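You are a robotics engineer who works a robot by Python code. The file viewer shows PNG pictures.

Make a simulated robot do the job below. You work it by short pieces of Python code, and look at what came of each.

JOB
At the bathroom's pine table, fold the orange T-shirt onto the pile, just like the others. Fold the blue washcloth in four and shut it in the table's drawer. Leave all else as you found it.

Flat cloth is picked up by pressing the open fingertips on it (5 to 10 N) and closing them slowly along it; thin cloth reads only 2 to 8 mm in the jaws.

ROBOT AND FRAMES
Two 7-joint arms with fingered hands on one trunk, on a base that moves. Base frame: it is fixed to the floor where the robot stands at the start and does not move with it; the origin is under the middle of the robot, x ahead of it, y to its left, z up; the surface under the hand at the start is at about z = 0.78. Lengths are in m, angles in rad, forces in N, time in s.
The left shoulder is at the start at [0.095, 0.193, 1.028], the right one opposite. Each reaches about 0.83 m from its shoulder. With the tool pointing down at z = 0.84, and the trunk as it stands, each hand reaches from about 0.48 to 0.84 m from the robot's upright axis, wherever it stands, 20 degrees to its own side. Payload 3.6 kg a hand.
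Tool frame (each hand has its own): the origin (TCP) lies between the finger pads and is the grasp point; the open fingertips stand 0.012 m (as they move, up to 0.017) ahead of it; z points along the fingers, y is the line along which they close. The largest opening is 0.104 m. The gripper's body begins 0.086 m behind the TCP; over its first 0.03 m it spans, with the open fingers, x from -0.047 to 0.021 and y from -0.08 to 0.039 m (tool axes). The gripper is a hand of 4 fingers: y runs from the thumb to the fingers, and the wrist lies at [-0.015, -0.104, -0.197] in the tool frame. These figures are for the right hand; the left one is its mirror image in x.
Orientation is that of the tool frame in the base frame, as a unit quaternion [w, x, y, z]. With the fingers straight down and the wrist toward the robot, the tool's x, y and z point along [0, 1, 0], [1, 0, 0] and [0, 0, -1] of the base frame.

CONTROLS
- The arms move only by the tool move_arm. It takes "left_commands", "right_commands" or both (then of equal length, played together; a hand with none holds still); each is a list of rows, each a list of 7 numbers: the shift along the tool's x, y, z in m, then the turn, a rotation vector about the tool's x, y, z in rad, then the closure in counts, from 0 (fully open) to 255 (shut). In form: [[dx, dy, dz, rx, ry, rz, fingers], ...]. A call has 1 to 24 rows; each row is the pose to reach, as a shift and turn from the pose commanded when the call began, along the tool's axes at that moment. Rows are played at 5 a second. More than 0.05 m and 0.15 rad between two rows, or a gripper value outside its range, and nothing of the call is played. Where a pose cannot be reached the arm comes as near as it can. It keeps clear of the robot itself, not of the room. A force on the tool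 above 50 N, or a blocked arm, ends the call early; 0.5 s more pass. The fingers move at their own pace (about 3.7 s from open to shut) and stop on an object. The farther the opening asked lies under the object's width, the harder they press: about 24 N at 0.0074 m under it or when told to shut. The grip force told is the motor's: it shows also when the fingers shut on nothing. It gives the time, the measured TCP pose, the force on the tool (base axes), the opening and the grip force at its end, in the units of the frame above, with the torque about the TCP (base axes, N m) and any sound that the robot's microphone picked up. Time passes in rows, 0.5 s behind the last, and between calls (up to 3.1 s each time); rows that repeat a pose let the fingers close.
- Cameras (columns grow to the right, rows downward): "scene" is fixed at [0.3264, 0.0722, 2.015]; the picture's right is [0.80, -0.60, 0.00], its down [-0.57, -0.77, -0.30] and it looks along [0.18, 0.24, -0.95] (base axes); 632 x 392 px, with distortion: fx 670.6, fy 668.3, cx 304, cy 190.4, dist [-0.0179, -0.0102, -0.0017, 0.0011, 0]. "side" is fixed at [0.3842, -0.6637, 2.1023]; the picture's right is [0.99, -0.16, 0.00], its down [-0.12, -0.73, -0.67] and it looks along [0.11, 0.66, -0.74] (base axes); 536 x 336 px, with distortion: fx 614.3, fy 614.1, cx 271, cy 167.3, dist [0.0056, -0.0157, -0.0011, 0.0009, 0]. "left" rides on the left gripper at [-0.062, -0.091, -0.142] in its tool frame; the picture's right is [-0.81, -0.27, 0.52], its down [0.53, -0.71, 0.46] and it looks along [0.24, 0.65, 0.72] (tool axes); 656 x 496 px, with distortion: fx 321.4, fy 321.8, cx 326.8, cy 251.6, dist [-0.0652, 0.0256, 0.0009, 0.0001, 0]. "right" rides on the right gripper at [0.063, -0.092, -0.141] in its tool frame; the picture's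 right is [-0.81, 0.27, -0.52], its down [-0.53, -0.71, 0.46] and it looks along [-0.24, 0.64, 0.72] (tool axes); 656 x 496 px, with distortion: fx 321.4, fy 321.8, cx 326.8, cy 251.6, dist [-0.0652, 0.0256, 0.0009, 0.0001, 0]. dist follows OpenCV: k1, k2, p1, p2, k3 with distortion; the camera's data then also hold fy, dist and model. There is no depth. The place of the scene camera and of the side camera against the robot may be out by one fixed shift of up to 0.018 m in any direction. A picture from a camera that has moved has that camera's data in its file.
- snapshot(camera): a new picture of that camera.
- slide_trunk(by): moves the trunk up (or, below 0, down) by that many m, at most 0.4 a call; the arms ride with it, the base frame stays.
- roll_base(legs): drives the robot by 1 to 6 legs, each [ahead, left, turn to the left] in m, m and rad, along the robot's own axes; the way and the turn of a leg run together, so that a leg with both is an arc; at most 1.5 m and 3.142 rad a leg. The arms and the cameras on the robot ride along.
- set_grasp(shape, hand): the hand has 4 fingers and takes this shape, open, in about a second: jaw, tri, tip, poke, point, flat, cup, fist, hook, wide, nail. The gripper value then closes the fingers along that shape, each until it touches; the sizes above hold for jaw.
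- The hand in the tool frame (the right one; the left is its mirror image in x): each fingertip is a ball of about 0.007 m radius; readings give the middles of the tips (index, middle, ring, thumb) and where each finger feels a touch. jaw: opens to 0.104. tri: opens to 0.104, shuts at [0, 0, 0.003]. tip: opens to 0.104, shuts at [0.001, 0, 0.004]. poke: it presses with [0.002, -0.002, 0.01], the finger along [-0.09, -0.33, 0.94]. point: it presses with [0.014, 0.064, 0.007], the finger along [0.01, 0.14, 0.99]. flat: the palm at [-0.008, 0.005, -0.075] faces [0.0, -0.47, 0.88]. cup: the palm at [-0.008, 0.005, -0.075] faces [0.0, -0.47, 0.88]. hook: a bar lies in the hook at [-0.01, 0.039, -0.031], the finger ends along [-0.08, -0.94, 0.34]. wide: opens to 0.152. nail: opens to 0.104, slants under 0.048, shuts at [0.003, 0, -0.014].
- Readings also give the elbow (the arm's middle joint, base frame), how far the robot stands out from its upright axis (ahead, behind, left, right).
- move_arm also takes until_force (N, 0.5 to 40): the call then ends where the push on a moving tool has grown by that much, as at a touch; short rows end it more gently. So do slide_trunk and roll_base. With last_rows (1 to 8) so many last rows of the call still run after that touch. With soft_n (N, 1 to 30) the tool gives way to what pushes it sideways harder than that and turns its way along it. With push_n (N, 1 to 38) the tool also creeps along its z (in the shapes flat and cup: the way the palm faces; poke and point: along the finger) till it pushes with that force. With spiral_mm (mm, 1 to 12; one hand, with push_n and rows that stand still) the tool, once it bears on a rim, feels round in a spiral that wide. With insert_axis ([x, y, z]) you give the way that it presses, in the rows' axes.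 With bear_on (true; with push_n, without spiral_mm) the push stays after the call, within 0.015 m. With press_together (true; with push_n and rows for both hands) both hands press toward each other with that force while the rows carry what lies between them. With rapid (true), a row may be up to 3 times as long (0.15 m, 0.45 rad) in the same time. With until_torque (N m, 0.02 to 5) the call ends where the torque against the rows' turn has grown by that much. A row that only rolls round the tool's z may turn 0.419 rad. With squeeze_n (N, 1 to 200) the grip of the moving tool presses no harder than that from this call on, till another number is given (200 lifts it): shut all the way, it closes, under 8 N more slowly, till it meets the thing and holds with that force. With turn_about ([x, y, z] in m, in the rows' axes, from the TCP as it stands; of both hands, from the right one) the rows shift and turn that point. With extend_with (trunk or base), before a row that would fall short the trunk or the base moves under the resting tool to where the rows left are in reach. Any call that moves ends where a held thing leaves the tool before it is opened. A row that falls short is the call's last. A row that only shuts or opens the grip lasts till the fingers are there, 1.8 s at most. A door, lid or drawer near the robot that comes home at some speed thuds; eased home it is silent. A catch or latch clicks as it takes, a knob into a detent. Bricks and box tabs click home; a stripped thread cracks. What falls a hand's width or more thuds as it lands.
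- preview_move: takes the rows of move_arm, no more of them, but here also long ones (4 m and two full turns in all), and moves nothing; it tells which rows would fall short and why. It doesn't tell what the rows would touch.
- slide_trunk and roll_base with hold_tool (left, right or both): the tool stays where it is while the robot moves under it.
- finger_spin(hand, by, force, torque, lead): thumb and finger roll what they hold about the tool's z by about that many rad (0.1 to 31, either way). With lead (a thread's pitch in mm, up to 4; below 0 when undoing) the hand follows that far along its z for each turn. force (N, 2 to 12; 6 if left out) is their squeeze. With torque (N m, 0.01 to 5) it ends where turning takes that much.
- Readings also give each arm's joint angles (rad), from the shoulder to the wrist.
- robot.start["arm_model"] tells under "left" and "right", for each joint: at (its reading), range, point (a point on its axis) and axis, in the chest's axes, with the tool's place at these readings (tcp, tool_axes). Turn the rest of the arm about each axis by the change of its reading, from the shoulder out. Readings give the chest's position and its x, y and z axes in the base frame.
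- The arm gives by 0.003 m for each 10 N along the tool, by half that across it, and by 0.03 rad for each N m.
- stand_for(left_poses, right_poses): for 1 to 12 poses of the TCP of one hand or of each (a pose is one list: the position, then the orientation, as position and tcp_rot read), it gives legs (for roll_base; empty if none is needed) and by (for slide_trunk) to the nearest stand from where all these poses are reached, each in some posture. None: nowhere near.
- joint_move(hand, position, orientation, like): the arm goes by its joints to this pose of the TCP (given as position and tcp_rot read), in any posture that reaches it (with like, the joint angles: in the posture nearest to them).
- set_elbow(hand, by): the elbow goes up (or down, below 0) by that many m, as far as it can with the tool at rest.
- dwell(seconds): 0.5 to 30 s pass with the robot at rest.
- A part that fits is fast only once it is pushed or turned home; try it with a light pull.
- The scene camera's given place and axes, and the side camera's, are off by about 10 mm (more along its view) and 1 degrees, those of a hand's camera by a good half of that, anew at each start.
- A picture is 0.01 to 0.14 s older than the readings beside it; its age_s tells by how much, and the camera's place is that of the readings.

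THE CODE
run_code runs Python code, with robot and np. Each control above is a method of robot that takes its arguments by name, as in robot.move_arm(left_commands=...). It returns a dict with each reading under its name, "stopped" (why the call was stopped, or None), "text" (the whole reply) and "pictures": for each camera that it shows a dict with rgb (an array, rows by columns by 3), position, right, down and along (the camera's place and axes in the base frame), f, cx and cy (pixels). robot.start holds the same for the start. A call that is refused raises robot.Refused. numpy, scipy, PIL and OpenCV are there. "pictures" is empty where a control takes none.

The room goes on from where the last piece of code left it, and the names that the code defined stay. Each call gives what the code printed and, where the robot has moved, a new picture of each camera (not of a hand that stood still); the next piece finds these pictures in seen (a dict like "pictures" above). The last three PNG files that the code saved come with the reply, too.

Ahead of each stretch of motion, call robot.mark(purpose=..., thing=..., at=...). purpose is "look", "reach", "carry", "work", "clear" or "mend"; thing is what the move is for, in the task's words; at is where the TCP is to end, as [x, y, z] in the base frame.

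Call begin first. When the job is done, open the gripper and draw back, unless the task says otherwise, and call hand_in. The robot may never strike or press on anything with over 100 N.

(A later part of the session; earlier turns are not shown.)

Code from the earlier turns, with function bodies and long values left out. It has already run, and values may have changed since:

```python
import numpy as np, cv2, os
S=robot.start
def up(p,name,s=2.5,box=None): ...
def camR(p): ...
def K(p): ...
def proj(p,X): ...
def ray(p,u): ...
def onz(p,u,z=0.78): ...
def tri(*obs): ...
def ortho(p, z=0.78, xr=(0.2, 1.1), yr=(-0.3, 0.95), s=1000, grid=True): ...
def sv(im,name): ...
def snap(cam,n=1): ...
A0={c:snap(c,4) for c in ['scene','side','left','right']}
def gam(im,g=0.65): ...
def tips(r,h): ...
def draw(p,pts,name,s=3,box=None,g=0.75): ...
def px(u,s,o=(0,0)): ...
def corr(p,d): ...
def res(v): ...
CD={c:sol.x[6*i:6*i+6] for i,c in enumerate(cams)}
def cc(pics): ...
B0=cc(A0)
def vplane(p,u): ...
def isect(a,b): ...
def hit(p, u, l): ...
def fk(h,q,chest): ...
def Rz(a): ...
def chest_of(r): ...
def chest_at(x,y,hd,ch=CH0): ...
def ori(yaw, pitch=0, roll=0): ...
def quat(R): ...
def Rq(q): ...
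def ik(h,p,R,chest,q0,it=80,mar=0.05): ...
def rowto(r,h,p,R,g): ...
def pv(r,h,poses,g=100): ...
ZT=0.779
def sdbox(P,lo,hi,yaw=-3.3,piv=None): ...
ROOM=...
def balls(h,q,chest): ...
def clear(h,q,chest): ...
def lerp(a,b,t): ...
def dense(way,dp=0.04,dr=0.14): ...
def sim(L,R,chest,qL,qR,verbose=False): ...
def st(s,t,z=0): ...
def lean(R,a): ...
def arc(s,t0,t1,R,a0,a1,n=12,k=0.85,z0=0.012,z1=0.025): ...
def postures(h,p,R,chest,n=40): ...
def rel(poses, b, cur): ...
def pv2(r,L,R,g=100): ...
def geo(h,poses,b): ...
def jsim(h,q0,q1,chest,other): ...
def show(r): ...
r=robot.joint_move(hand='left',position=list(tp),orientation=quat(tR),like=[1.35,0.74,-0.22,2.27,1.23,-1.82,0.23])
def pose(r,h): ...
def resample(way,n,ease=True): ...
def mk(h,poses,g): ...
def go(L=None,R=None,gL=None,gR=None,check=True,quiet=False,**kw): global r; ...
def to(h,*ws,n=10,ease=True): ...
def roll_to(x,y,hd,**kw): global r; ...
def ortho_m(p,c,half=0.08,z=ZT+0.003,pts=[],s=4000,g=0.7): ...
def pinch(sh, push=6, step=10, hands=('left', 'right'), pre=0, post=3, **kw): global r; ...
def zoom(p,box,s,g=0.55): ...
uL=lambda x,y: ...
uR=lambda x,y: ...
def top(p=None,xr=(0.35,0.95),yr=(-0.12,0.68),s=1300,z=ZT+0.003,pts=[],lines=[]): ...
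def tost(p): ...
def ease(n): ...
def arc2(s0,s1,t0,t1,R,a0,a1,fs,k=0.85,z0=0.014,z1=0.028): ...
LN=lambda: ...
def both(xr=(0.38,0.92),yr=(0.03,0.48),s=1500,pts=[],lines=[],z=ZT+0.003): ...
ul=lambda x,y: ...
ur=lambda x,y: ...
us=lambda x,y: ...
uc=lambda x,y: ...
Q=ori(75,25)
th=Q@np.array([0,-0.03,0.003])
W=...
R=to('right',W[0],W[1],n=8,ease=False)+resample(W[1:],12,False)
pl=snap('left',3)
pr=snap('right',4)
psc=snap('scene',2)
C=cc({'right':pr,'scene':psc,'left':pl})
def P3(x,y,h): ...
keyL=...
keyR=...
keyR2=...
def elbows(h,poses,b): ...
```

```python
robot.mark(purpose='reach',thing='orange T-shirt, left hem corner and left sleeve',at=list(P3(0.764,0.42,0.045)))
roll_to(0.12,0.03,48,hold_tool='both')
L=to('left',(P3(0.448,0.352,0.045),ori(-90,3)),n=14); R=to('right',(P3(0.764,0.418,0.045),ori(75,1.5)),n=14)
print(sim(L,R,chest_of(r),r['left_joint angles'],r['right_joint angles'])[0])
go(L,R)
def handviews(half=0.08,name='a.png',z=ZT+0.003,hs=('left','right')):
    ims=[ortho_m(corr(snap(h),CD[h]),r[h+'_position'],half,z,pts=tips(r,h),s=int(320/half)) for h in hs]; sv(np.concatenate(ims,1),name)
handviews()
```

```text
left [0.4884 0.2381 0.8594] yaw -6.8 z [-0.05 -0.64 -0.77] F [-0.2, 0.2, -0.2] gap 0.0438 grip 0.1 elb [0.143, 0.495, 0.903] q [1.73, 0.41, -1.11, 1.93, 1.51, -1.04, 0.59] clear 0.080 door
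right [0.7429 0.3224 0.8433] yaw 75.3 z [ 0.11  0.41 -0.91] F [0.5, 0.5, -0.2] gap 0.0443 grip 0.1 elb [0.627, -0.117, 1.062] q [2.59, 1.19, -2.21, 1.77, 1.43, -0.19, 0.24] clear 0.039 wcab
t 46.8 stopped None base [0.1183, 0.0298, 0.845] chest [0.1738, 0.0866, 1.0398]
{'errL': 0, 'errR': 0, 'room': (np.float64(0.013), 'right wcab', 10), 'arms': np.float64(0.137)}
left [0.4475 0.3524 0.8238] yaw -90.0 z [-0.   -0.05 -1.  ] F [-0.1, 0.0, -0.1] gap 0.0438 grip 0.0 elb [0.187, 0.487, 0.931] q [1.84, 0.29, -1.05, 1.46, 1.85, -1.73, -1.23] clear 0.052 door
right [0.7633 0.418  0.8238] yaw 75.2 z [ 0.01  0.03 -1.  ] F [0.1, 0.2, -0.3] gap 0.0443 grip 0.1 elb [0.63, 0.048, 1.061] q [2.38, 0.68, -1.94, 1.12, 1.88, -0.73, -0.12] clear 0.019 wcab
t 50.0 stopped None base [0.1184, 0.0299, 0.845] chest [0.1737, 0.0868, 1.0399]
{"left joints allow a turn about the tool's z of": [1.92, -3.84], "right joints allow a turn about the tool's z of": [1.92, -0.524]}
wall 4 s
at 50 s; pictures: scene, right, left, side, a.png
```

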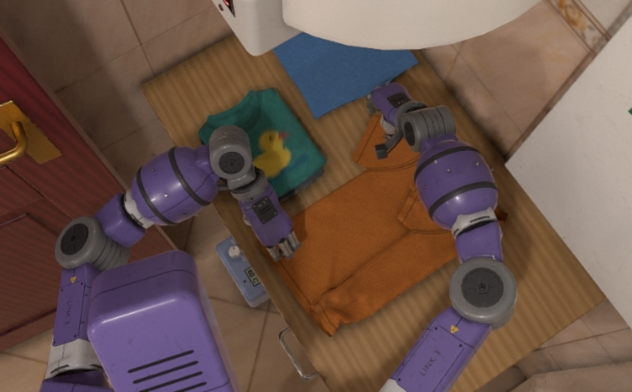

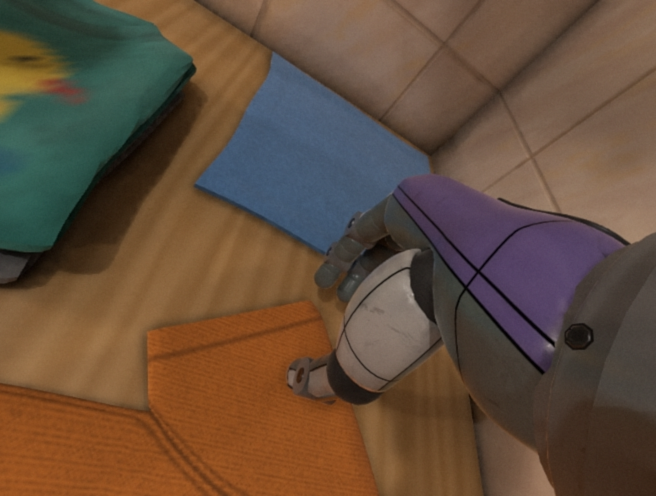

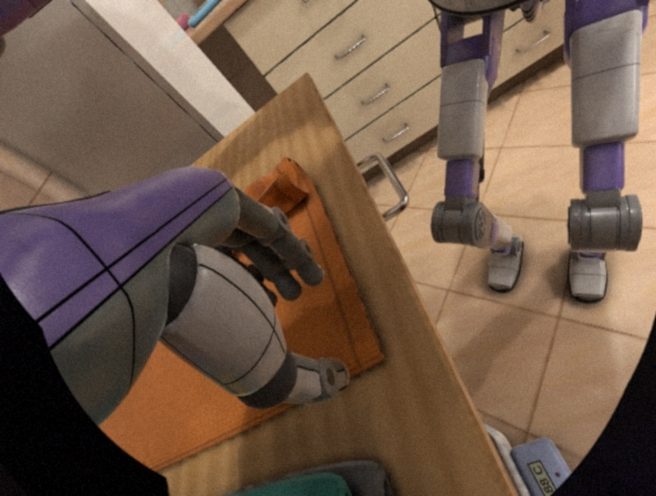

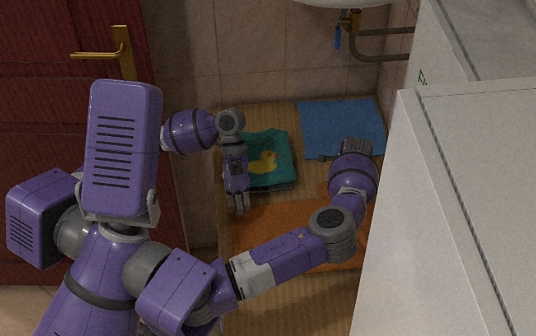

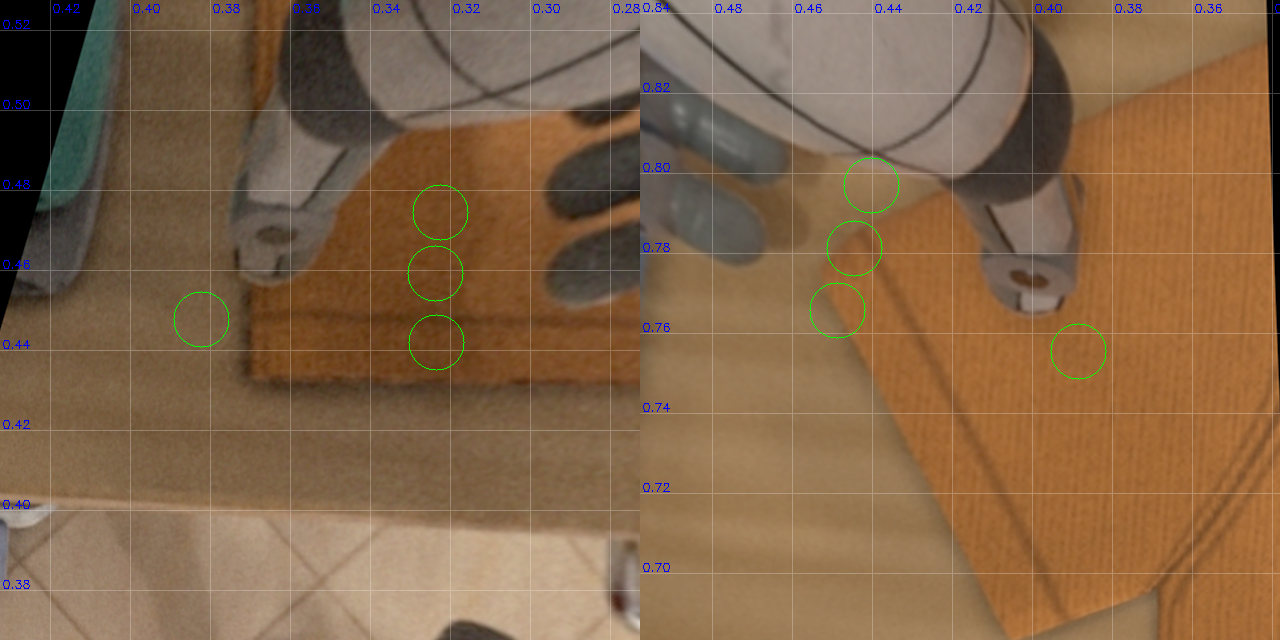

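```python
L=to('left',(P3(0.4485,0.3515,0.018),ori(-90,3)),n=5); R=to('right',(P3(0.752,0.427,0.03),ori(75,-0.7)),(P3(0.752,0.427,0.018),ori(75,-0.7)),n=5)
go(L,R,145,125,quiet=True); print(r['left_force'],r['right_force'],r['left_ft_torque'],r['right_ft_torque'])
go([pose(r,'left')]*4,[pose(r,'right')]*4,push_n=6,check=False,quiet=True)
print(r['left_position'],r['right_position'],r['left_force'],r['right_force'],r['left_ft_torque'],r['right_ft_torque'])
robot.mark(purpose='work',thing='orange T-shirt: pinch the left side',at=list(P3(0.746,0.405,0.014)))
pinch({'left':1,'right':-1},step=11,post=2)
def tipviews(name='a.png',hs=('left','right'),n=2):
    ims=[zoom(snap(h,n),(225,230,425,430) if h=='left' else (210,220,410,420),3.5,0.6) for h in hs]; sv(np.concatenate(ims,1),name)
tipviews()
```

```text
[0.3, -0.1, -0.2] [0.4, 0.2, 0.1] [0.01, 0.06, -0.03] [-0.03, 0.05, 0.02]
[0.4491, 0.3505, 0.7933] [0.7526, 0.4272, 0.7921] [0.6, 0.7, 5.4] [-0.1, -0.4, 5.8] [0.16, 0.03, -0.03] [-0.04, 0.0, 0.01]
left [0.4488 0.3286 0.7916] yaw -89.9 z [ 0.   -0.06 -1.  ] F [1.1, 0.9, 6.2] gap 0.0091 grip 23.4 elb [0.186, 0.48, 0.913] q [1.78, 0.28, -1.1, 1.5, 1.8, -1.65, -1.22] clear 0.061 table
right [0.7456 0.4049 0.7914] yaw 74.8 z [ 0.   -0.01 -1.  ] F [26.1, 34.5, 22.0] gap 0.0061 grip 24.5 elb [0.632, 0.04, 1.059] q [2.38, 0.7, -2.02, 1.23, 1.82, -0.66, -0.0] clear 0.034 wcab
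t 55.8 stopped None base [0.1184, 0.0298, 0.845] chest [0.1729, 0.0863, 1.0397]
{'left_mean force': [0.32, 1.84, 6.65], 'right_mean force': [-0.87, 1.15, 6.42], 'right_touch': [[0.0099, 0.0111, 0.0116], None, None, None], "left joints allow a turn about the tool's z of": [1.92, -3.84], "right joints allow a turn about the tool's z of": [2.094, -0.698]}
wall 59
[[-0.0073, 0.0107, 0.0031], [0.0111, 0.0115, 0.003], [0.0271, 0.0083, -0.0002], [-0.001, -0.0059, 0.0016]]
[[0.0047, 0.0106, 0.003], [-0.0107, 0.0092, 0.0027], [-0.0273, 0.0055, 0.0003], [0.0, 0.002, -0.0012]]
left diff 3.984830882835038 None
right diff 3.515113796551272 None
at 56 s; pictures: scene, right, left, side, a.png
```

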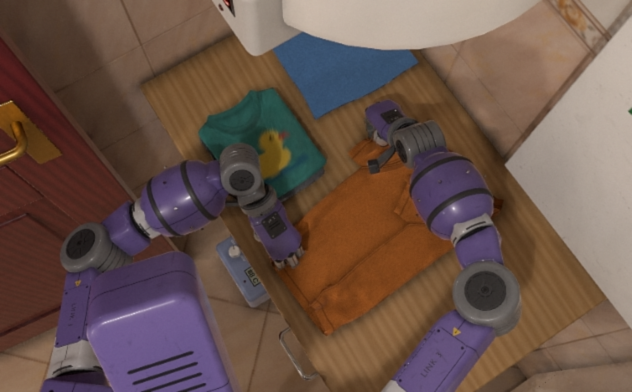

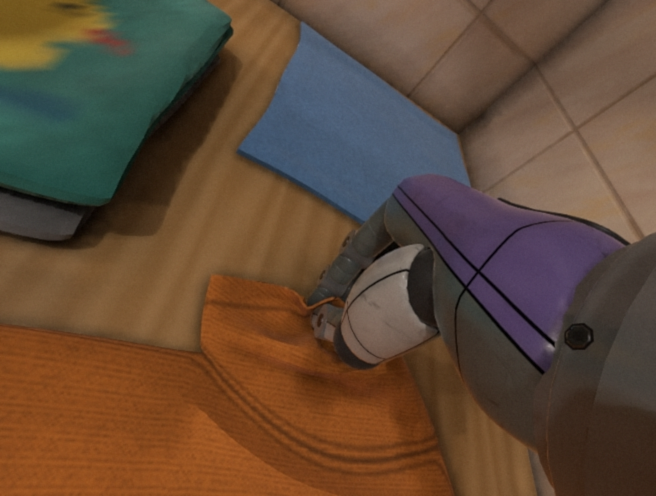

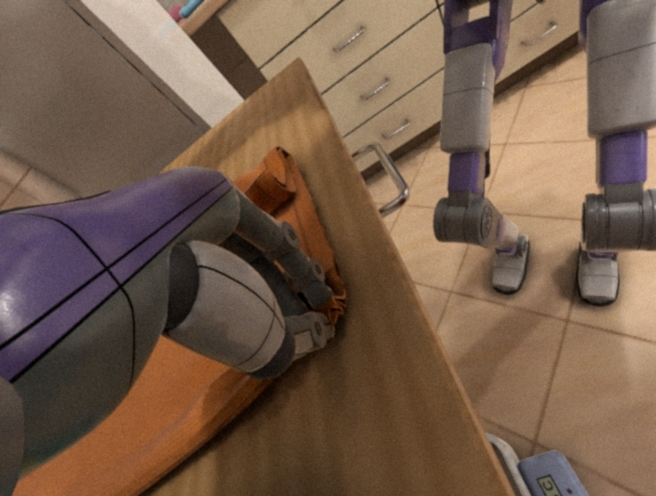

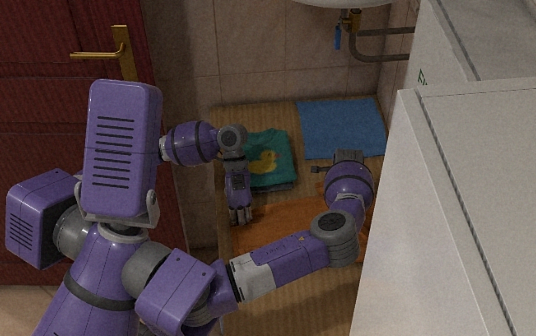

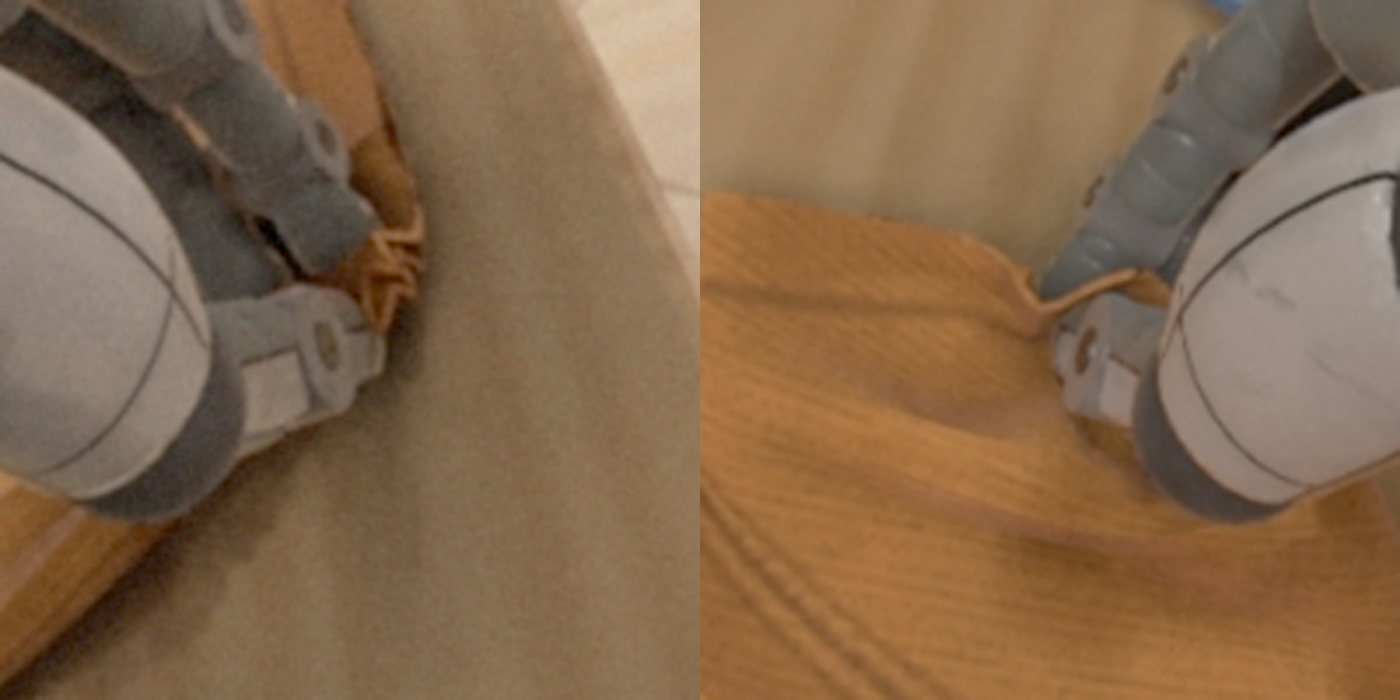

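```python
def safe(L,R,lim=0.015):
    w=sim(L,R,chest_of(r),r['left_joint angles'],r['right_joint angles'])[0]; print({k:(v if k!='room' else (float(v[0]),)+v[1:]) for k,v in w.items()})
    if w['room'][0]<lim or w['arms']<0.01: raise RuntimeError('too close')
WL=[(P3(0.449,0.326,0.024),ori(-90,0)),(P3(0.449,0.315,0.038),ori(-90,-8)),(P3(0.449,0.298,0.045),ori(-90,-20))]
WR=[(P3(0.748,0.402,0.035),ori(74,6,-3)),(P3(0.75,0.37,0.085),ori(72,16,-10)),(P3(0.749,0.32,0.115),ori(70,24,-14)),(P3(0.748,0.28,0.12),ori(70,27,-14))]
L=to('left',*WL,n=10); R=to('right',*WR,n=10)
safe(L,R)
robot.mark(purpose='work',thing='orange T-shirt: fold the left side in',at=list(P3(0.745,0.175,0.035)))
go(L,R)
```

```text
{'errL': 0, 'errR': 0, 'room': (0.032, 'right wcab', 1), 'arms': np.float64(0.113)}
left [0.4488 0.2987 0.8211] yaw -89.9 z [ 0.    0.34 -0.94] F [0.1, 0.2, -0.1] gap 0.0034 grip 24.1 elb [0.223, 0.475, 0.973] q [2.0, 0.18, -1.3, 1.72, 1.63, -1.65, -0.88] clear 0.088 door
right [0.7481 0.279  0.8949] yaw 70.0 z [ 0.37  0.33 -0.87] F [-0.4, 0.5, 0.1] gap 0.0054 grip 24.3 elb [0.61, -0.164, 1.049] q [2.56, 1.37, -1.99, 2.06, 0.7, -0.59, 0.8] clear 0.064 wcab
t 58.6 stopped None base [0.1184, 0.0299, 0.845] chest [0.1735, 0.0866, 1.0408]
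{"left joints allow a turn about the tool's z of": [1.92, -3.491], "right joints allow a turn about the tool's z of": [2.443, -0.175]}
wall 44 s
at 59 s; pictures: scene, right, left, side
```

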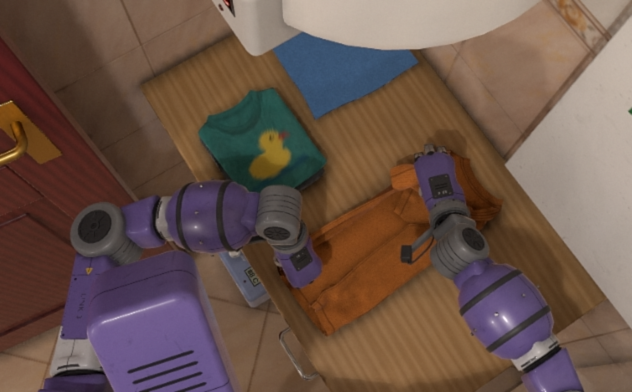

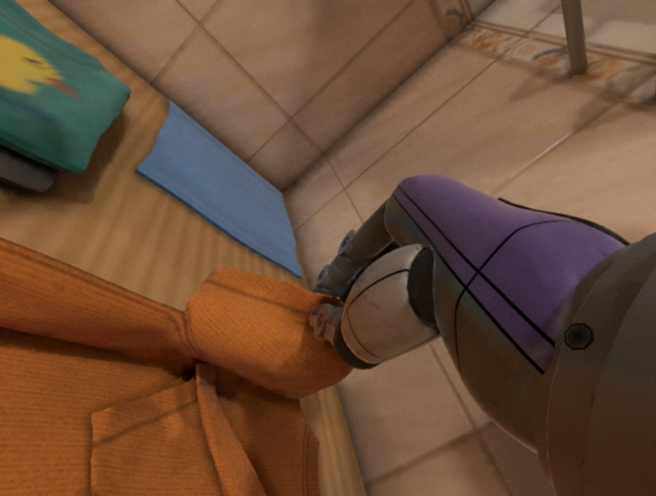

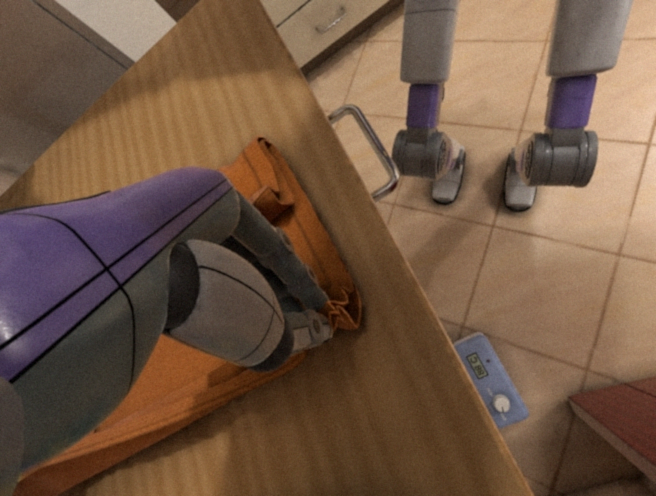

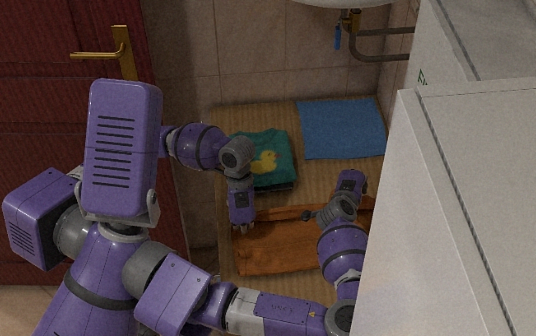

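```python
ln=[((0.43,0.302),(0.86,0.288))]
a=both(xr=(0.38,0.92),yr=(0.08,0.42),s=1400,lines=ln,pts=[r['left_position'],r['right_position']])
b=top(corr(snap('right'),CD['right']),(0.38,0.92),(0.08,0.42),1400,lines=ln)
sv(np.concatenate([a,b],1),'a.png'); sv(zoom(snap('left',3),(200,120,400,400),3.5,0.6),'b.png')
```

```text
left diff 7.0226189598085496 None
at 59 s; pictures: a.png, b.png
```

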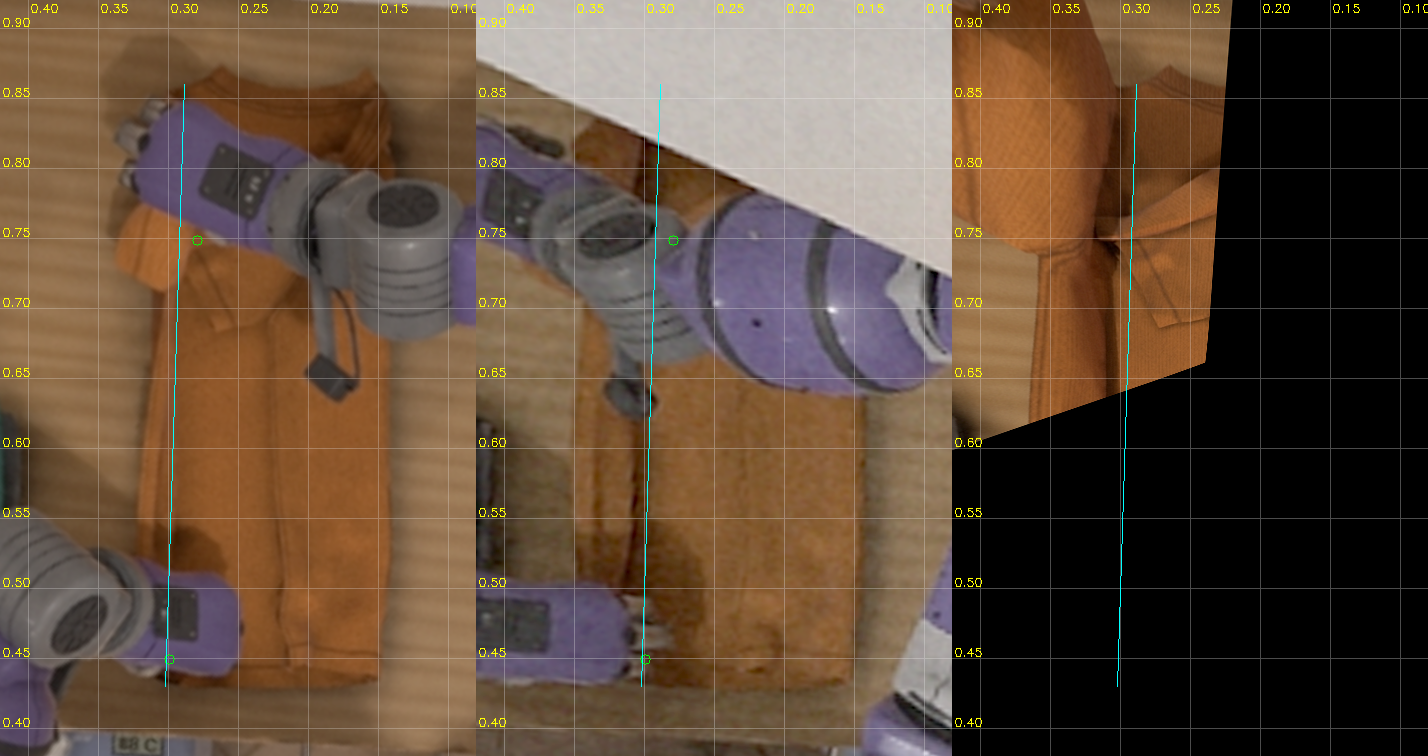

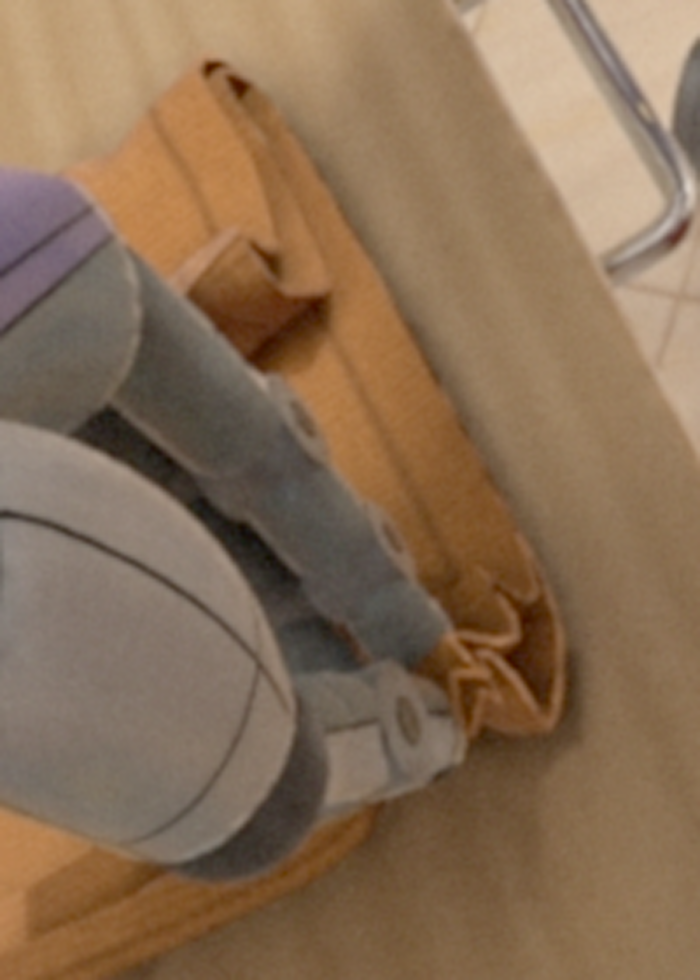

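```python
WL=[(P3(0.449,0.283,0.038),ori(-90,-28)),(P3(0.449,0.270,0.027),ori(-90,-30))]
WR=[(P3(0.747,0.238,0.098),ori(70,29,-12)),(P3(0.746,0.203,0.06),ori(70,30,-8)),(P3(0.745,0.188,0.034),ori(70,30,-5))]
L=to('left',*WL,n=8); R=to('right',*WR,n=8)
safe(L,R); go(L,R)
ln=[((0.43,0.312),(0.86,0.312)),((0.43,0.142),(0.86,0.142))]
sv(both(xr=(0.38,0.92),yr=(0.08,0.42),s=1400,lines=ln,pts=[r['left_position'],r['right_position']]),'a.png')
```

```text
{'errL': 0, 'errR': 0, 'room': (0.062, 'right table', 7), 'arms': np.float64(0.128)}
left [0.4484 0.2978 0.8202] yaw -90.0 z [ 0.    0.36 -0.93] F [0.5, 0.3, -0.1] gap 0.0034 grip 23.9 elb [0.225, 0.474, 0.973] q [2.0, 0.17, -1.3, 1.73, 1.62, -1.65, -0.87] clear 0.088 door
right [0.7474 0.2715 0.891 ] yaw 70.1 z [ 0.37  0.33 -0.87] F [0.2, 0.8, -0.3] gap 0.0054 grip 23.4 elb [0.606, -0.173, 1.044] q [2.55, 1.4, -1.99, 2.07, 0.68, -0.58, 0.79] clear 0.068 wcab
t 59.6 stopped stopped in row 3 (right hand): the arm was blocked (forearm on something outside); the commanded pose is now the measured one base [0.1183, 0.03, 0.845] chest [0.173, 0.0879, 1.0407]
{"left joints allow a turn about the tool's z of": [1.92, -3.316], "right joints allow a turn about the tool's z of": [2.443, -0.175], 'the right forearm leant on something, up to 16 N': '', 'stops so far': 1, 'stopped in row 3 (right hand)': 'the arm was blocked (forearm on something outside); the commanded pose is now the measured one'}
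wall 11 s
at 60 s; pictures: scene, right, side, a.png
```

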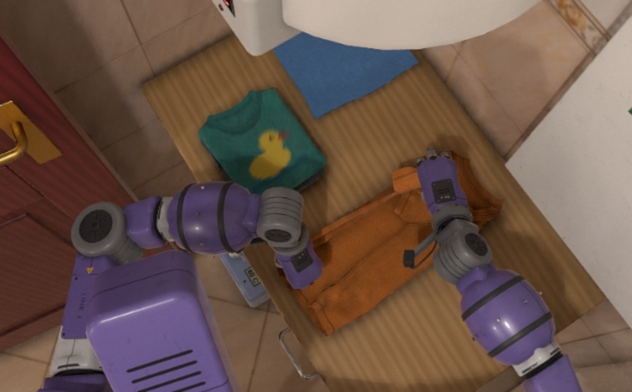

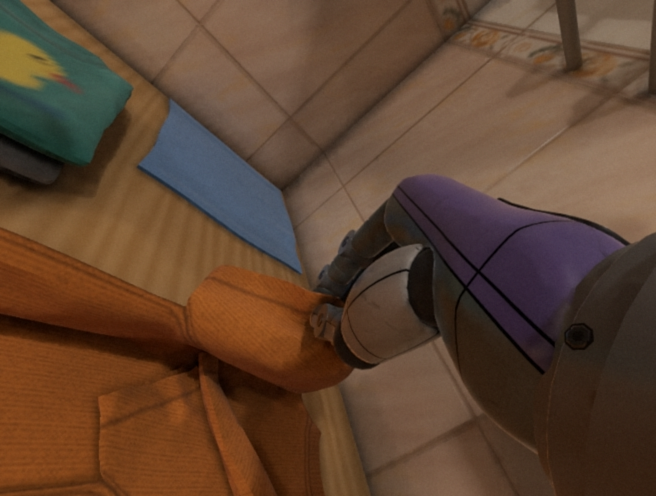

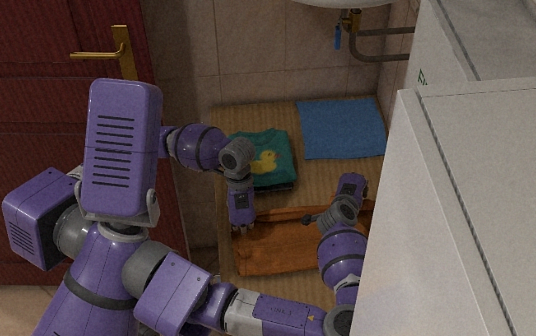

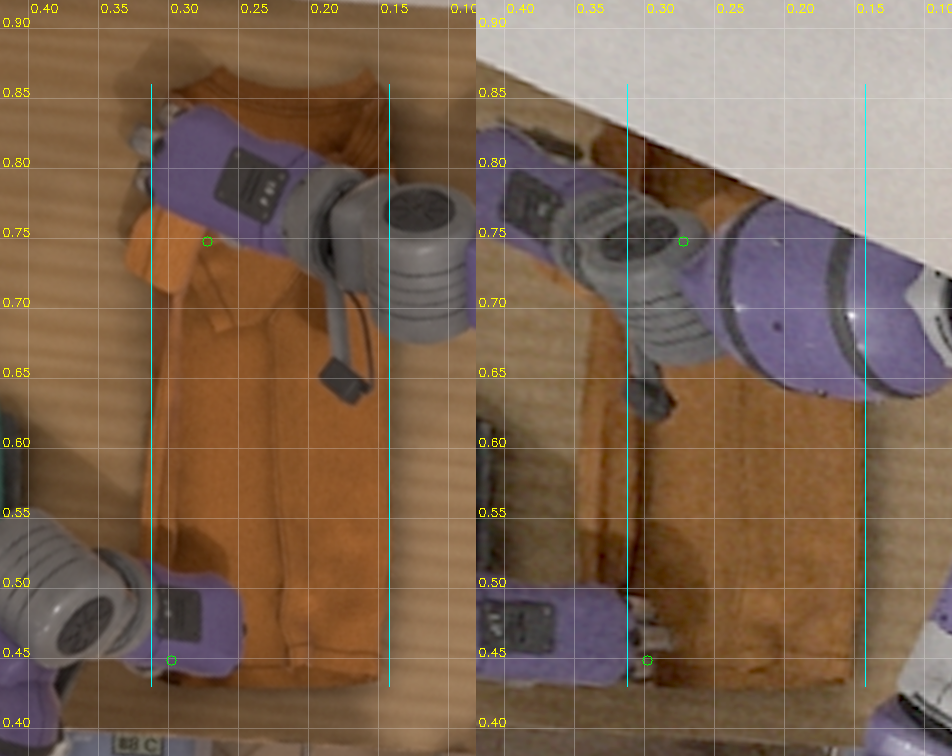

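```python
def handcam(h,p,R):
    P=np.array(S[h+'_position']);Q=Rq(S[h+'_tcp_rot']); c=dict(A0[h]); M=R@Q.T
    c['position']=np.array(p)+M@(A0[h]['position']-P)
    for k in('right','down','along'): c[k]=M@A0[h][k]
    return corr(c,CD[h])
c1=handcam('left',[0.4602,0.1696,0.8897],ori(-39.8)); c2=handcam('left',[0.4607,0.0637,0.8392],ori(-8.3)); c3=handcam('left',[0.4475,0.3524,0.8238],ori(-90,3))
vs=vplane(B0['side'],px((1050,1008),3))
for nm,c,u in[('c1 near edge',c1,(445,123)),('c1 far edge',c1,(530,123)),('c2 near edge',c2,(556,215)),('c3',c3,(222,135))]:
    print(nm,isect(vs,vplane(c,u)))
print('c1xc2',isect(vplane(c1,(445,123)),vplane(c2,(556,215))))
print('table corner',onz(c1,(595,126),ZT),onz(c2,(313,52),ZT))
P,Q,pts,axs=fk('right',r['right_joint angles'],chest_of(r)); print(pts,axs[3])
```

```text
c1 near edge [ 0.5899 -0.213 ]
c1 far edge [ 0.5142 -0.3768]
c2 near edge [ 0.5862 -0.221 ]
c3 [ 0.5849 -0.2239]
c1xc2 [ 0.6107 -0.247 ]
table corner [[ 0.3775 -0.0671  0.779 ]] [[ 0.885 -0.096  0.779]]
[[ 0.2768  0.017   1.029 ]
 [ 0.3275 -0.0282  1.029 ]
 [ 0.4061 -0.0787  1.0344]
 [ 0.6054 -0.1723  1.0445]
 [ 0.6411 -0.0828  1.036 ]
 [ 0.6551  0.1116  1.0171]
 [ 0.6817  0.1539  0.9941]] [-0.0053  0.0971  0.9953]
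at 60 s; pictures: none, as the robot has not moved
```

```python
ROOM['tall']=lambda P:sdbox(P,[0.58,-0.7,0],[1,-0.228,1.84],-3.3,[0.585,-0.22,0])
ch=chest_of(r); print(clear('right',r['right_joint angles'],ch)[:2])
def swivel(h,q,ch,dz):
    P,Q,pts,_=fk(h,q,ch); z1=pts[3][2]+dz; q=np.array(q,float)
    for i in range(200):
        _,_,pts,axs=fk(h,q,ch)
        if abs(pts[3][2]-z1)<0.003: break
        J=np.r_[np.cross(axs,P-pts).T,axs.T]; n=np.linalg.svd(J)[2][-1]
        dzn=np.cross(axs[:3],pts[3]-pts[:3])[:,2]@n[:3]
        q,_,_=ik(h,P,Q,ch,q+0.03*n*np.sign(dzn*(z1-pts[3][2])),it=5)
    return q
for dz in(0,0.1,0.16):
    q=swivel('right',r['right_joint angles'],ch,dz); print('dz',dz,q.round(2),fk('right',q,ch)[2][3].round(2))
    for pit in(25,5,-15):
        WR=[(P3(0.747,0.238,0.098),ori(70,(27+pit)/2,-12)),(P3(0.746,0.203,0.06),ori(70,pit,-10)),(P3(0.745,0.188,0.034),ori(70,pit,-8)),(P3(0.745,0.15,0.034),ori(70,pit-10,-8))]
        w,_,qe=sim(None,to('right',*WR,n=8),ch,r['left_joint angles'],q); print('   ',pit,w['errR'],w['room'],qe.round(2),fk('right',qe,ch)[2][3].round(2))
```

```text
(np.float64(-0.0032215217218070635), 'tall')
dz 0 [ 2.55  1.4  -1.99  2.07  0.68 -0.58  0.79] [ 0.61 -0.17  1.04]
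    25 0 (np.float64(-0.051), 'right tall', 3) [ 2.46  1.71 -1.98  2.06  1.27 -0.55  0.08] [ 0.55 -0.25  1.01]
    5 0 (np.float64(-0.026), 'right tall', 6) [ 2.65  1.49 -2.08  1.93  1.41 -0.95  0.07] [ 0.59 -0.19  1.04]
    -15 0 (np.float64(-0.001), 'right wcab', 7) [ 2.66  1.21 -2.13  1.72  1.57 -1.22  0.03] [ 0.62 -0.12  1.07]
dz 0.1 [ 2.93  1.35 -2.42  2.07  0.61 -0.52  0.94] [ 0.6  -0.17  1.07]
    25 0 (np.float64(-0.05), 'right tall', 3) [ 2.81  1.74 -2.28  2.06  1.27 -0.61  0.04] [ 0.55 -0.25  1.  ]
    5 0 (np.float64(-0.025), 'right tall', 6) [ 2.92  1.47 -2.36  1.93  1.43 -0.92  0.07] [ 0.59 -0.19  1.05]
    -15 0 (np.float64(-0.001), 'right wcab', 7) [ 2.86  1.15 -2.39  1.72  1.66 -1.12  0.03] [ 0.62 -0.12  1.1 ]
dz 0.16 [ 2.93  1.35 -2.42  2.07  0.61 -0.52  0.94] [ 0.6  -0.17  1.07]
    25 0 (np.float64(-0.05), 'right tall', 3) [ 2.81  1.74 -2.28  2.06  1.27 -0.61  0.04] [ 0.55 -0.25  1.  ]
    5 0 (np.float64(-0.025), 'right tall', 6) [ 2.92  1.47 -2.36  1.93  1.43 -0.92  0.07] [ 0.59 -0.19  1.05]
    -15 0 (np.float64(-0.001), 'right wcab', 7) [ 2.86  1.15 -2.39  1.72  1.66 -1.12  0.03] [ 0.62 -0.12  1.1 ]
at 60 s; pictures: none, as the robot has not moved
```

```python
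def simbase(b,n=6):
    c=r['robot x, y, heading']; c=np.array([c[0],c[1],np.degrees(c[2])]); q={h:np.array(r[h+'_joint angles']) for h in('left','right')}
    for t in np.linspace(0,1,n+1)[1:]:
        ch=chest_at(*(c+(np.array(b)-c)*t)); s=''
        for h in q:
            q[h],e,pts=ik(h,*pose(r,h),ch,q[h]); d,k,_=clear(h,q[h],ch); s+=' %s e%.3f elb%s %s %.3f'%(h[0],e,pts[3].round(2),k,d)
        print(s)
    return ch,q
ch,q=simbase((0.055,0.07,33),4)
WL=[(P3(0.449,0.283,0.038),ori(-90,-28)),(P3(0.449,0.270,0.027),ori(-90,-30)),(P3(0.449,0.22,0.027),ori(-90,0))]
for pit in(25,10):
    WR=[(P3(0.747,0.238,0.098),ori(70,(27+pit)/2,-12)),(P3(0.746,0.203,0.06),ori(70,pit,-10)),(P3(0.745,0.188,0.034),ori(70,pit,-8)),(P3(0.745,0.14,0.034),ori(70,pit-20,-8))]
    w,_,qe=sim(to('left',*WL,n=10),to('right',*WR,n=10),ch,q['left'],q['right']); print(pit,w,fk('right',qe,ch)[2][3].round(2))
```

```text
l e0.000 elb[0.23 0.48 0.97] door 0.077 r e0.000 elb[ 0.59 -0.17  1.05] tall 0.000
 l e0.000 elb[0.24 0.49 0.97] door 0.068 r e0.000 elb[ 0.57 -0.16  1.06] tall 0.007
 l e0.000 elb[0.24 0.5  0.97] door 0.061 r e0.000 elb[ 0.55 -0.15  1.07] tall 0.019
 l e0.000 elb[0.25 0.5  0.97] door 0.054 r e0.000 elb[ 0.53 -0.14  1.08] tall 0.037
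25 {'errL': 0, 'errR': 0, 'room': (np.float64(0.019), 'right tall', 5), 'arms': np.float64(0.13)} [ 0.51 -0.17  1.11]
10 {'errL': 0, 'errR': 0, 'room': (np.float64(0.022), 'right wcab', 9), 'arms': np.float64(0.129)} [ 0.53 -0.13  1.11]
at 60 s; pictures: none, as the robot has not moved
```

```python
ch,q=simbase((0.04,0.07,28),2)
robot.mark(purpose='mend',thing='step clear of the tall cabinet, holding the T-shirt',at=list(r['right_position']))
roll_to(0.04,0.07,28,hold_tool='both')
WL=[(P3(0.449,0.283,0.038),ori(-90,-28)),(P3(0.449,0.270,0.027),ori(-90,-30))]
WR=[(P3(0.747,0.238,0.098),ori(70,26,-12)),(P3(0.746,0.203,0.06),ori(70,24,-10)),(P3(0.745,0.188,0.034),ori(70,22,-8))]
L=to('left',*WL,n=8); R=to('right',*WR,n=8)
safe(L,R,0.025)
robot.mark(purpose='work',thing='orange T-shirt: fold the left side in',at=list(P3(0.745,0.188,0.034)))
go(L,R)
sv(both(xr=(0.38,0.92),yr=(0.08,0.42),s=1400,lines=ln,pts=[r['left_position'],r['right_position']]),'a.png')
```

```text
l e0.000 elb[0.24 0.49 0.97] door 0.066 r e0.000 elb[ 0.56 -0.16  1.07] tall 0.012
 l e0.000 elb[0.25 0.51 0.97] door 0.051 r e0.000 elb[ 0.51 -0.13  1.1 ] tall 0.062
left [0.4488 0.2975 0.8201] yaw -89.9 z [ 0.    0.36 -0.93] F [0.5, 0.1, -0.1] gap 0.0034 grip 23.9 elb [0.248, 0.506, 0.971] q [1.98, 0.41, -1.24, 1.76, 1.6, -1.63, -0.74] clear 0.053 door
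right [0.7483 0.2729 0.8909] yaw 70.2 z [ 0.37  0.34 -0.87] F [0.0, 0.4, 0.1] gap 0.0054 grip 23.8 elb [0.516, -0.127, 1.099] q [2.57, 0.78, -2.16, 1.55, 1.08, -0.16, 0.58] clear 0.059 tall
t 63.3 stopped None base [0.0471, 0.0693, 0.495] chest [0.1137, 0.1039, 1.0408]
{'the right forearm leant on something, up to 15 N': '', 'stops so far': 1}
{'errL': 0, 'errR': 0, 'room': (0.042, 'right tall', 7), 'arms': np.float64(0.131)}
left [0.4492 0.2697 0.8057] yaw -89.9 z [ 0.    0.5  -0.87] F [0.4, 0.1, 0.1] gap 0.0034 grip 24.2 elb [0.276, 0.476, 0.975] q [2.01, 0.28, -1.34, 1.76, 1.48, -1.67, -0.61] clear 0.075 table
right [0.7446 0.1877 0.8133] yaw 70.0 z [ 0.26  0.3  -0.92] F [-0.3, 0.7, 0.1] gap 0.0054 grip 24.0 elb [0.507, -0.148, 1.111] q [2.68, 0.81, -2.58, 1.55, 0.83, 0.15, 0.91] clear 0.047 tall
t 65.3 stopped None base [0.0471, 0.0693, 0.495] chest [0.1133, 0.1039, 1.0412]
{"left joints allow a turn about the tool's z of": [1.92, -3.142], "right joints allow a turn about the tool's z of": [3.665, 0.0], 'stops so far': 1}
wall 27 s
at 65 s; pictures: scene, right, left, side, a.png
```

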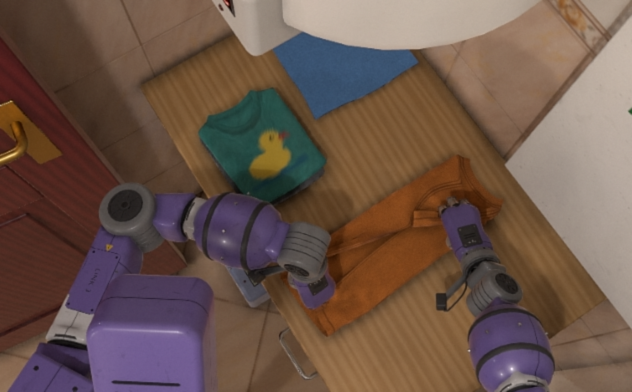

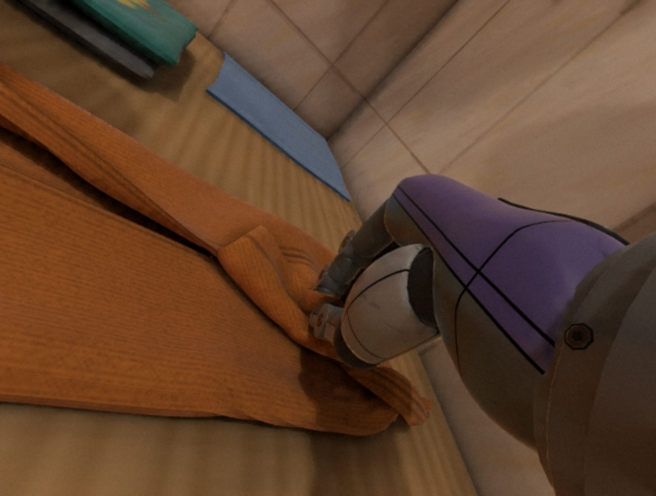

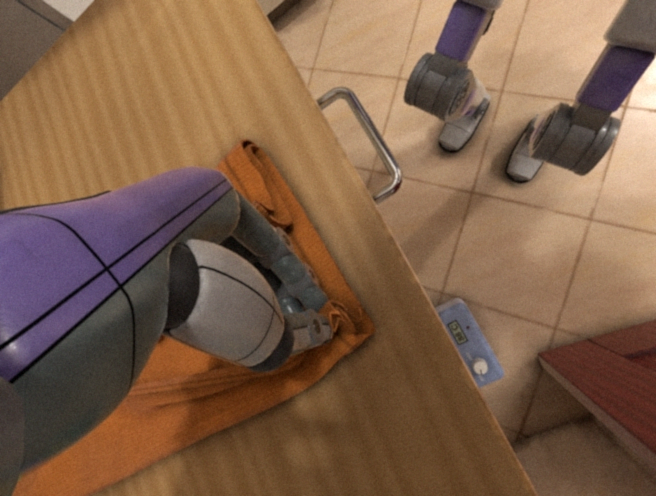

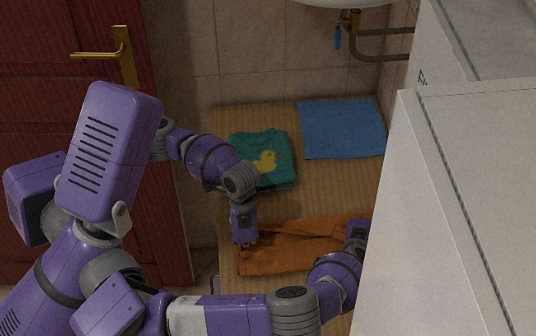

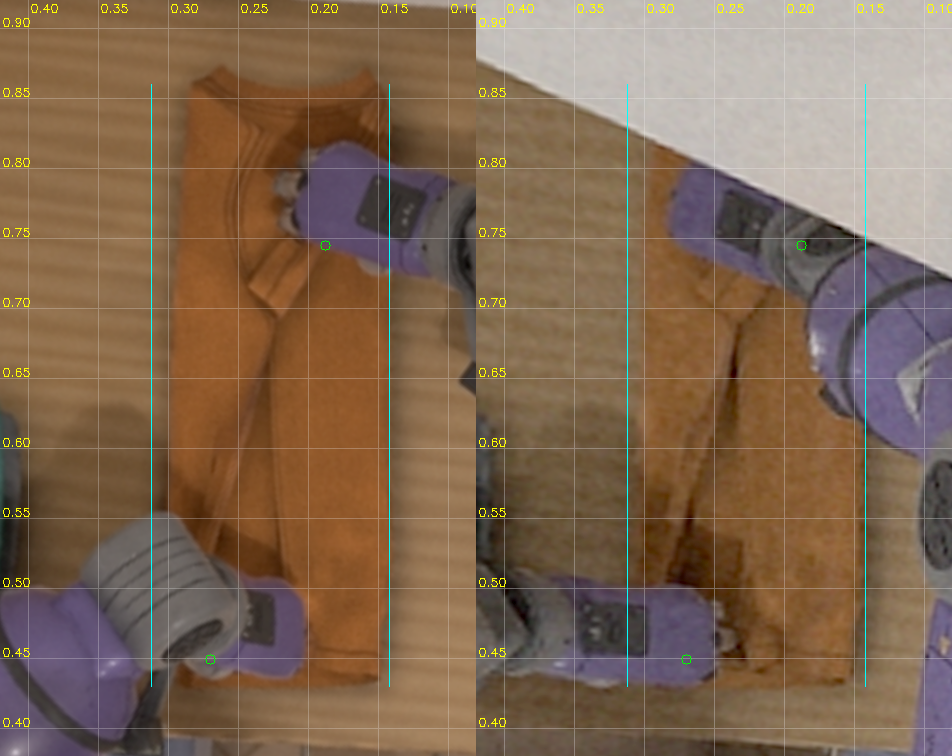

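```python
WR=[(P3(0.746,0.225,0.08),ori(70,24,-10)),(P3(0.749,0.275,0.103),ori(70,26,-12)),(P3(0.75,0.31,0.098),ori(70,28,-12))]
R=to('right',*WR,n=8)
R+=resample([R[-1],(P3(0.749,0.275,0.083),ori(70,30,-10)),(P3(0.748,0.245,0.058),ori(70,30,-8)),(P3(0.747,0.232,0.04),ori(70,30,-6))],7)
safe(None,R,0.025)
robot.mark(purpose='mend',thing='orange T-shirt: set the left fold further out',at=list(R[-1][0]))
go(None,R)
sv(both(xr=(0.38,0.92),yr=(0.08,0.42),s=1400,lines=ln,pts=[r['left_position'],r['right_position']]),'a.png')
```

```text
{'errL': 0, 'errR': 0, 'room': (0.037, 'right tall', 14), 'arms': np.float64(0.098)}
left [0.4489 0.2697 0.8064] yaw -90.1 z [ 0.    0.5  -0.87] F [0.6, 0.3, 0.7] gap 0.0034 grip 24.1 elb [0.277, 0.475, 0.976] q [2.01, 0.28, -1.34, 1.76, 1.49, -1.67, -0.61] clear 0.075 table
right [0.7475 0.232  0.8194] yaw 70.0 z [ 0.26  0.43 -0.86] F [-0.3, 0.8, 0.4] gap 0.0054 grip 24.3 elb [0.516, -0.15, 1.062] q [2.44, 0.86, -2.24, 1.48, 0.74, 0.13, 0.9] clear 0.040 tall
t 68.8 stopped None base [0.0471, 0.0693, 0.495] chest [0.1133, 0.1038, 1.0412]
{"right joints allow a turn about the tool's z of": [3.491, -1.571], 'stops so far': 1}
wall 37 s
at 69 s; pictures: scene, right, side, a.png
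```

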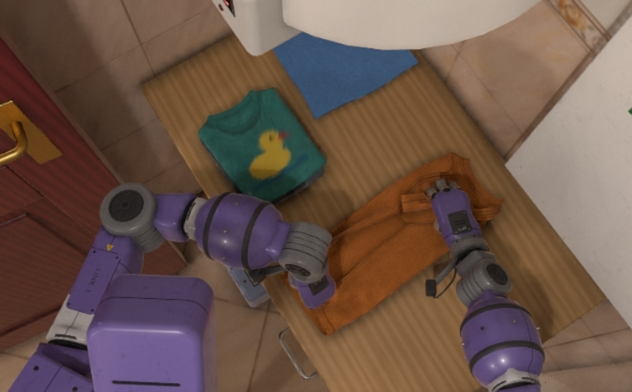

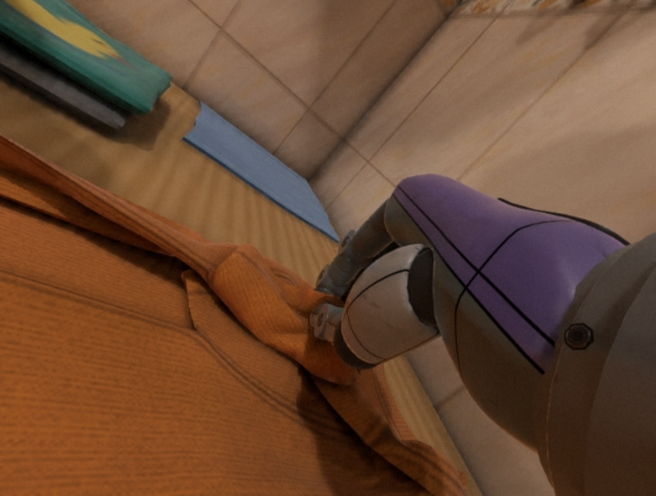

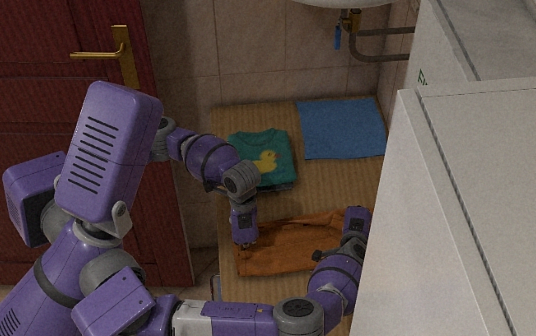

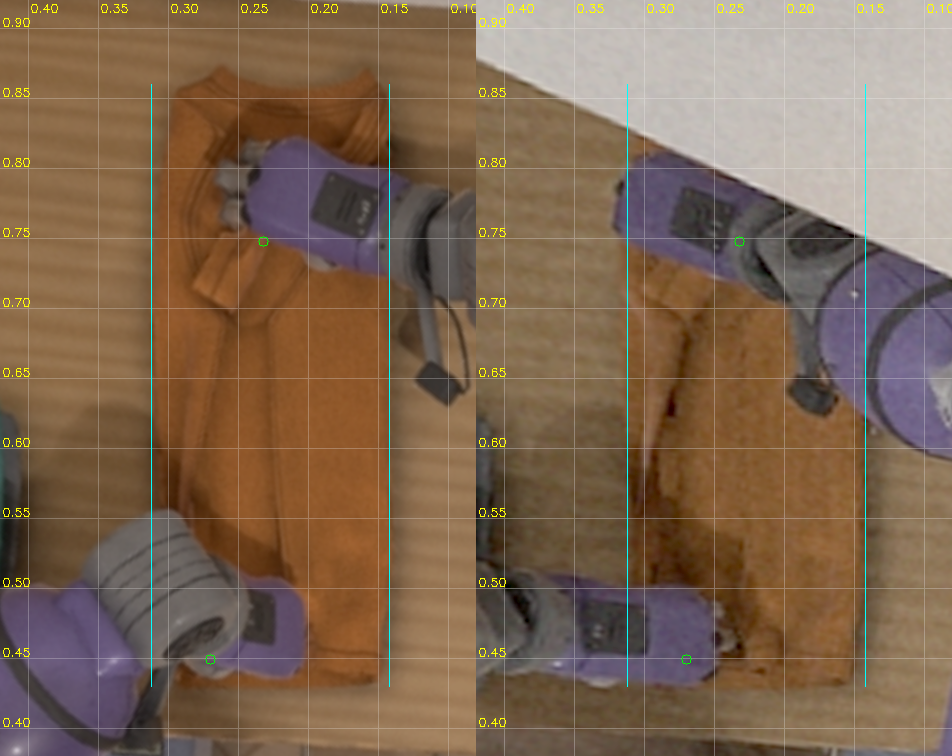

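```python
sv(np.concatenate([zoom(snap('left',4),(200,200,400,420),3.5,0.6),zoom(snap('right',3),(160,200,400,420),3.5,0.6)],1),'a.png')
```

```text
left diff 3.316421616837136 None
right diff 1.4070398554287962 None
at 69 s; pictures: a.png
```

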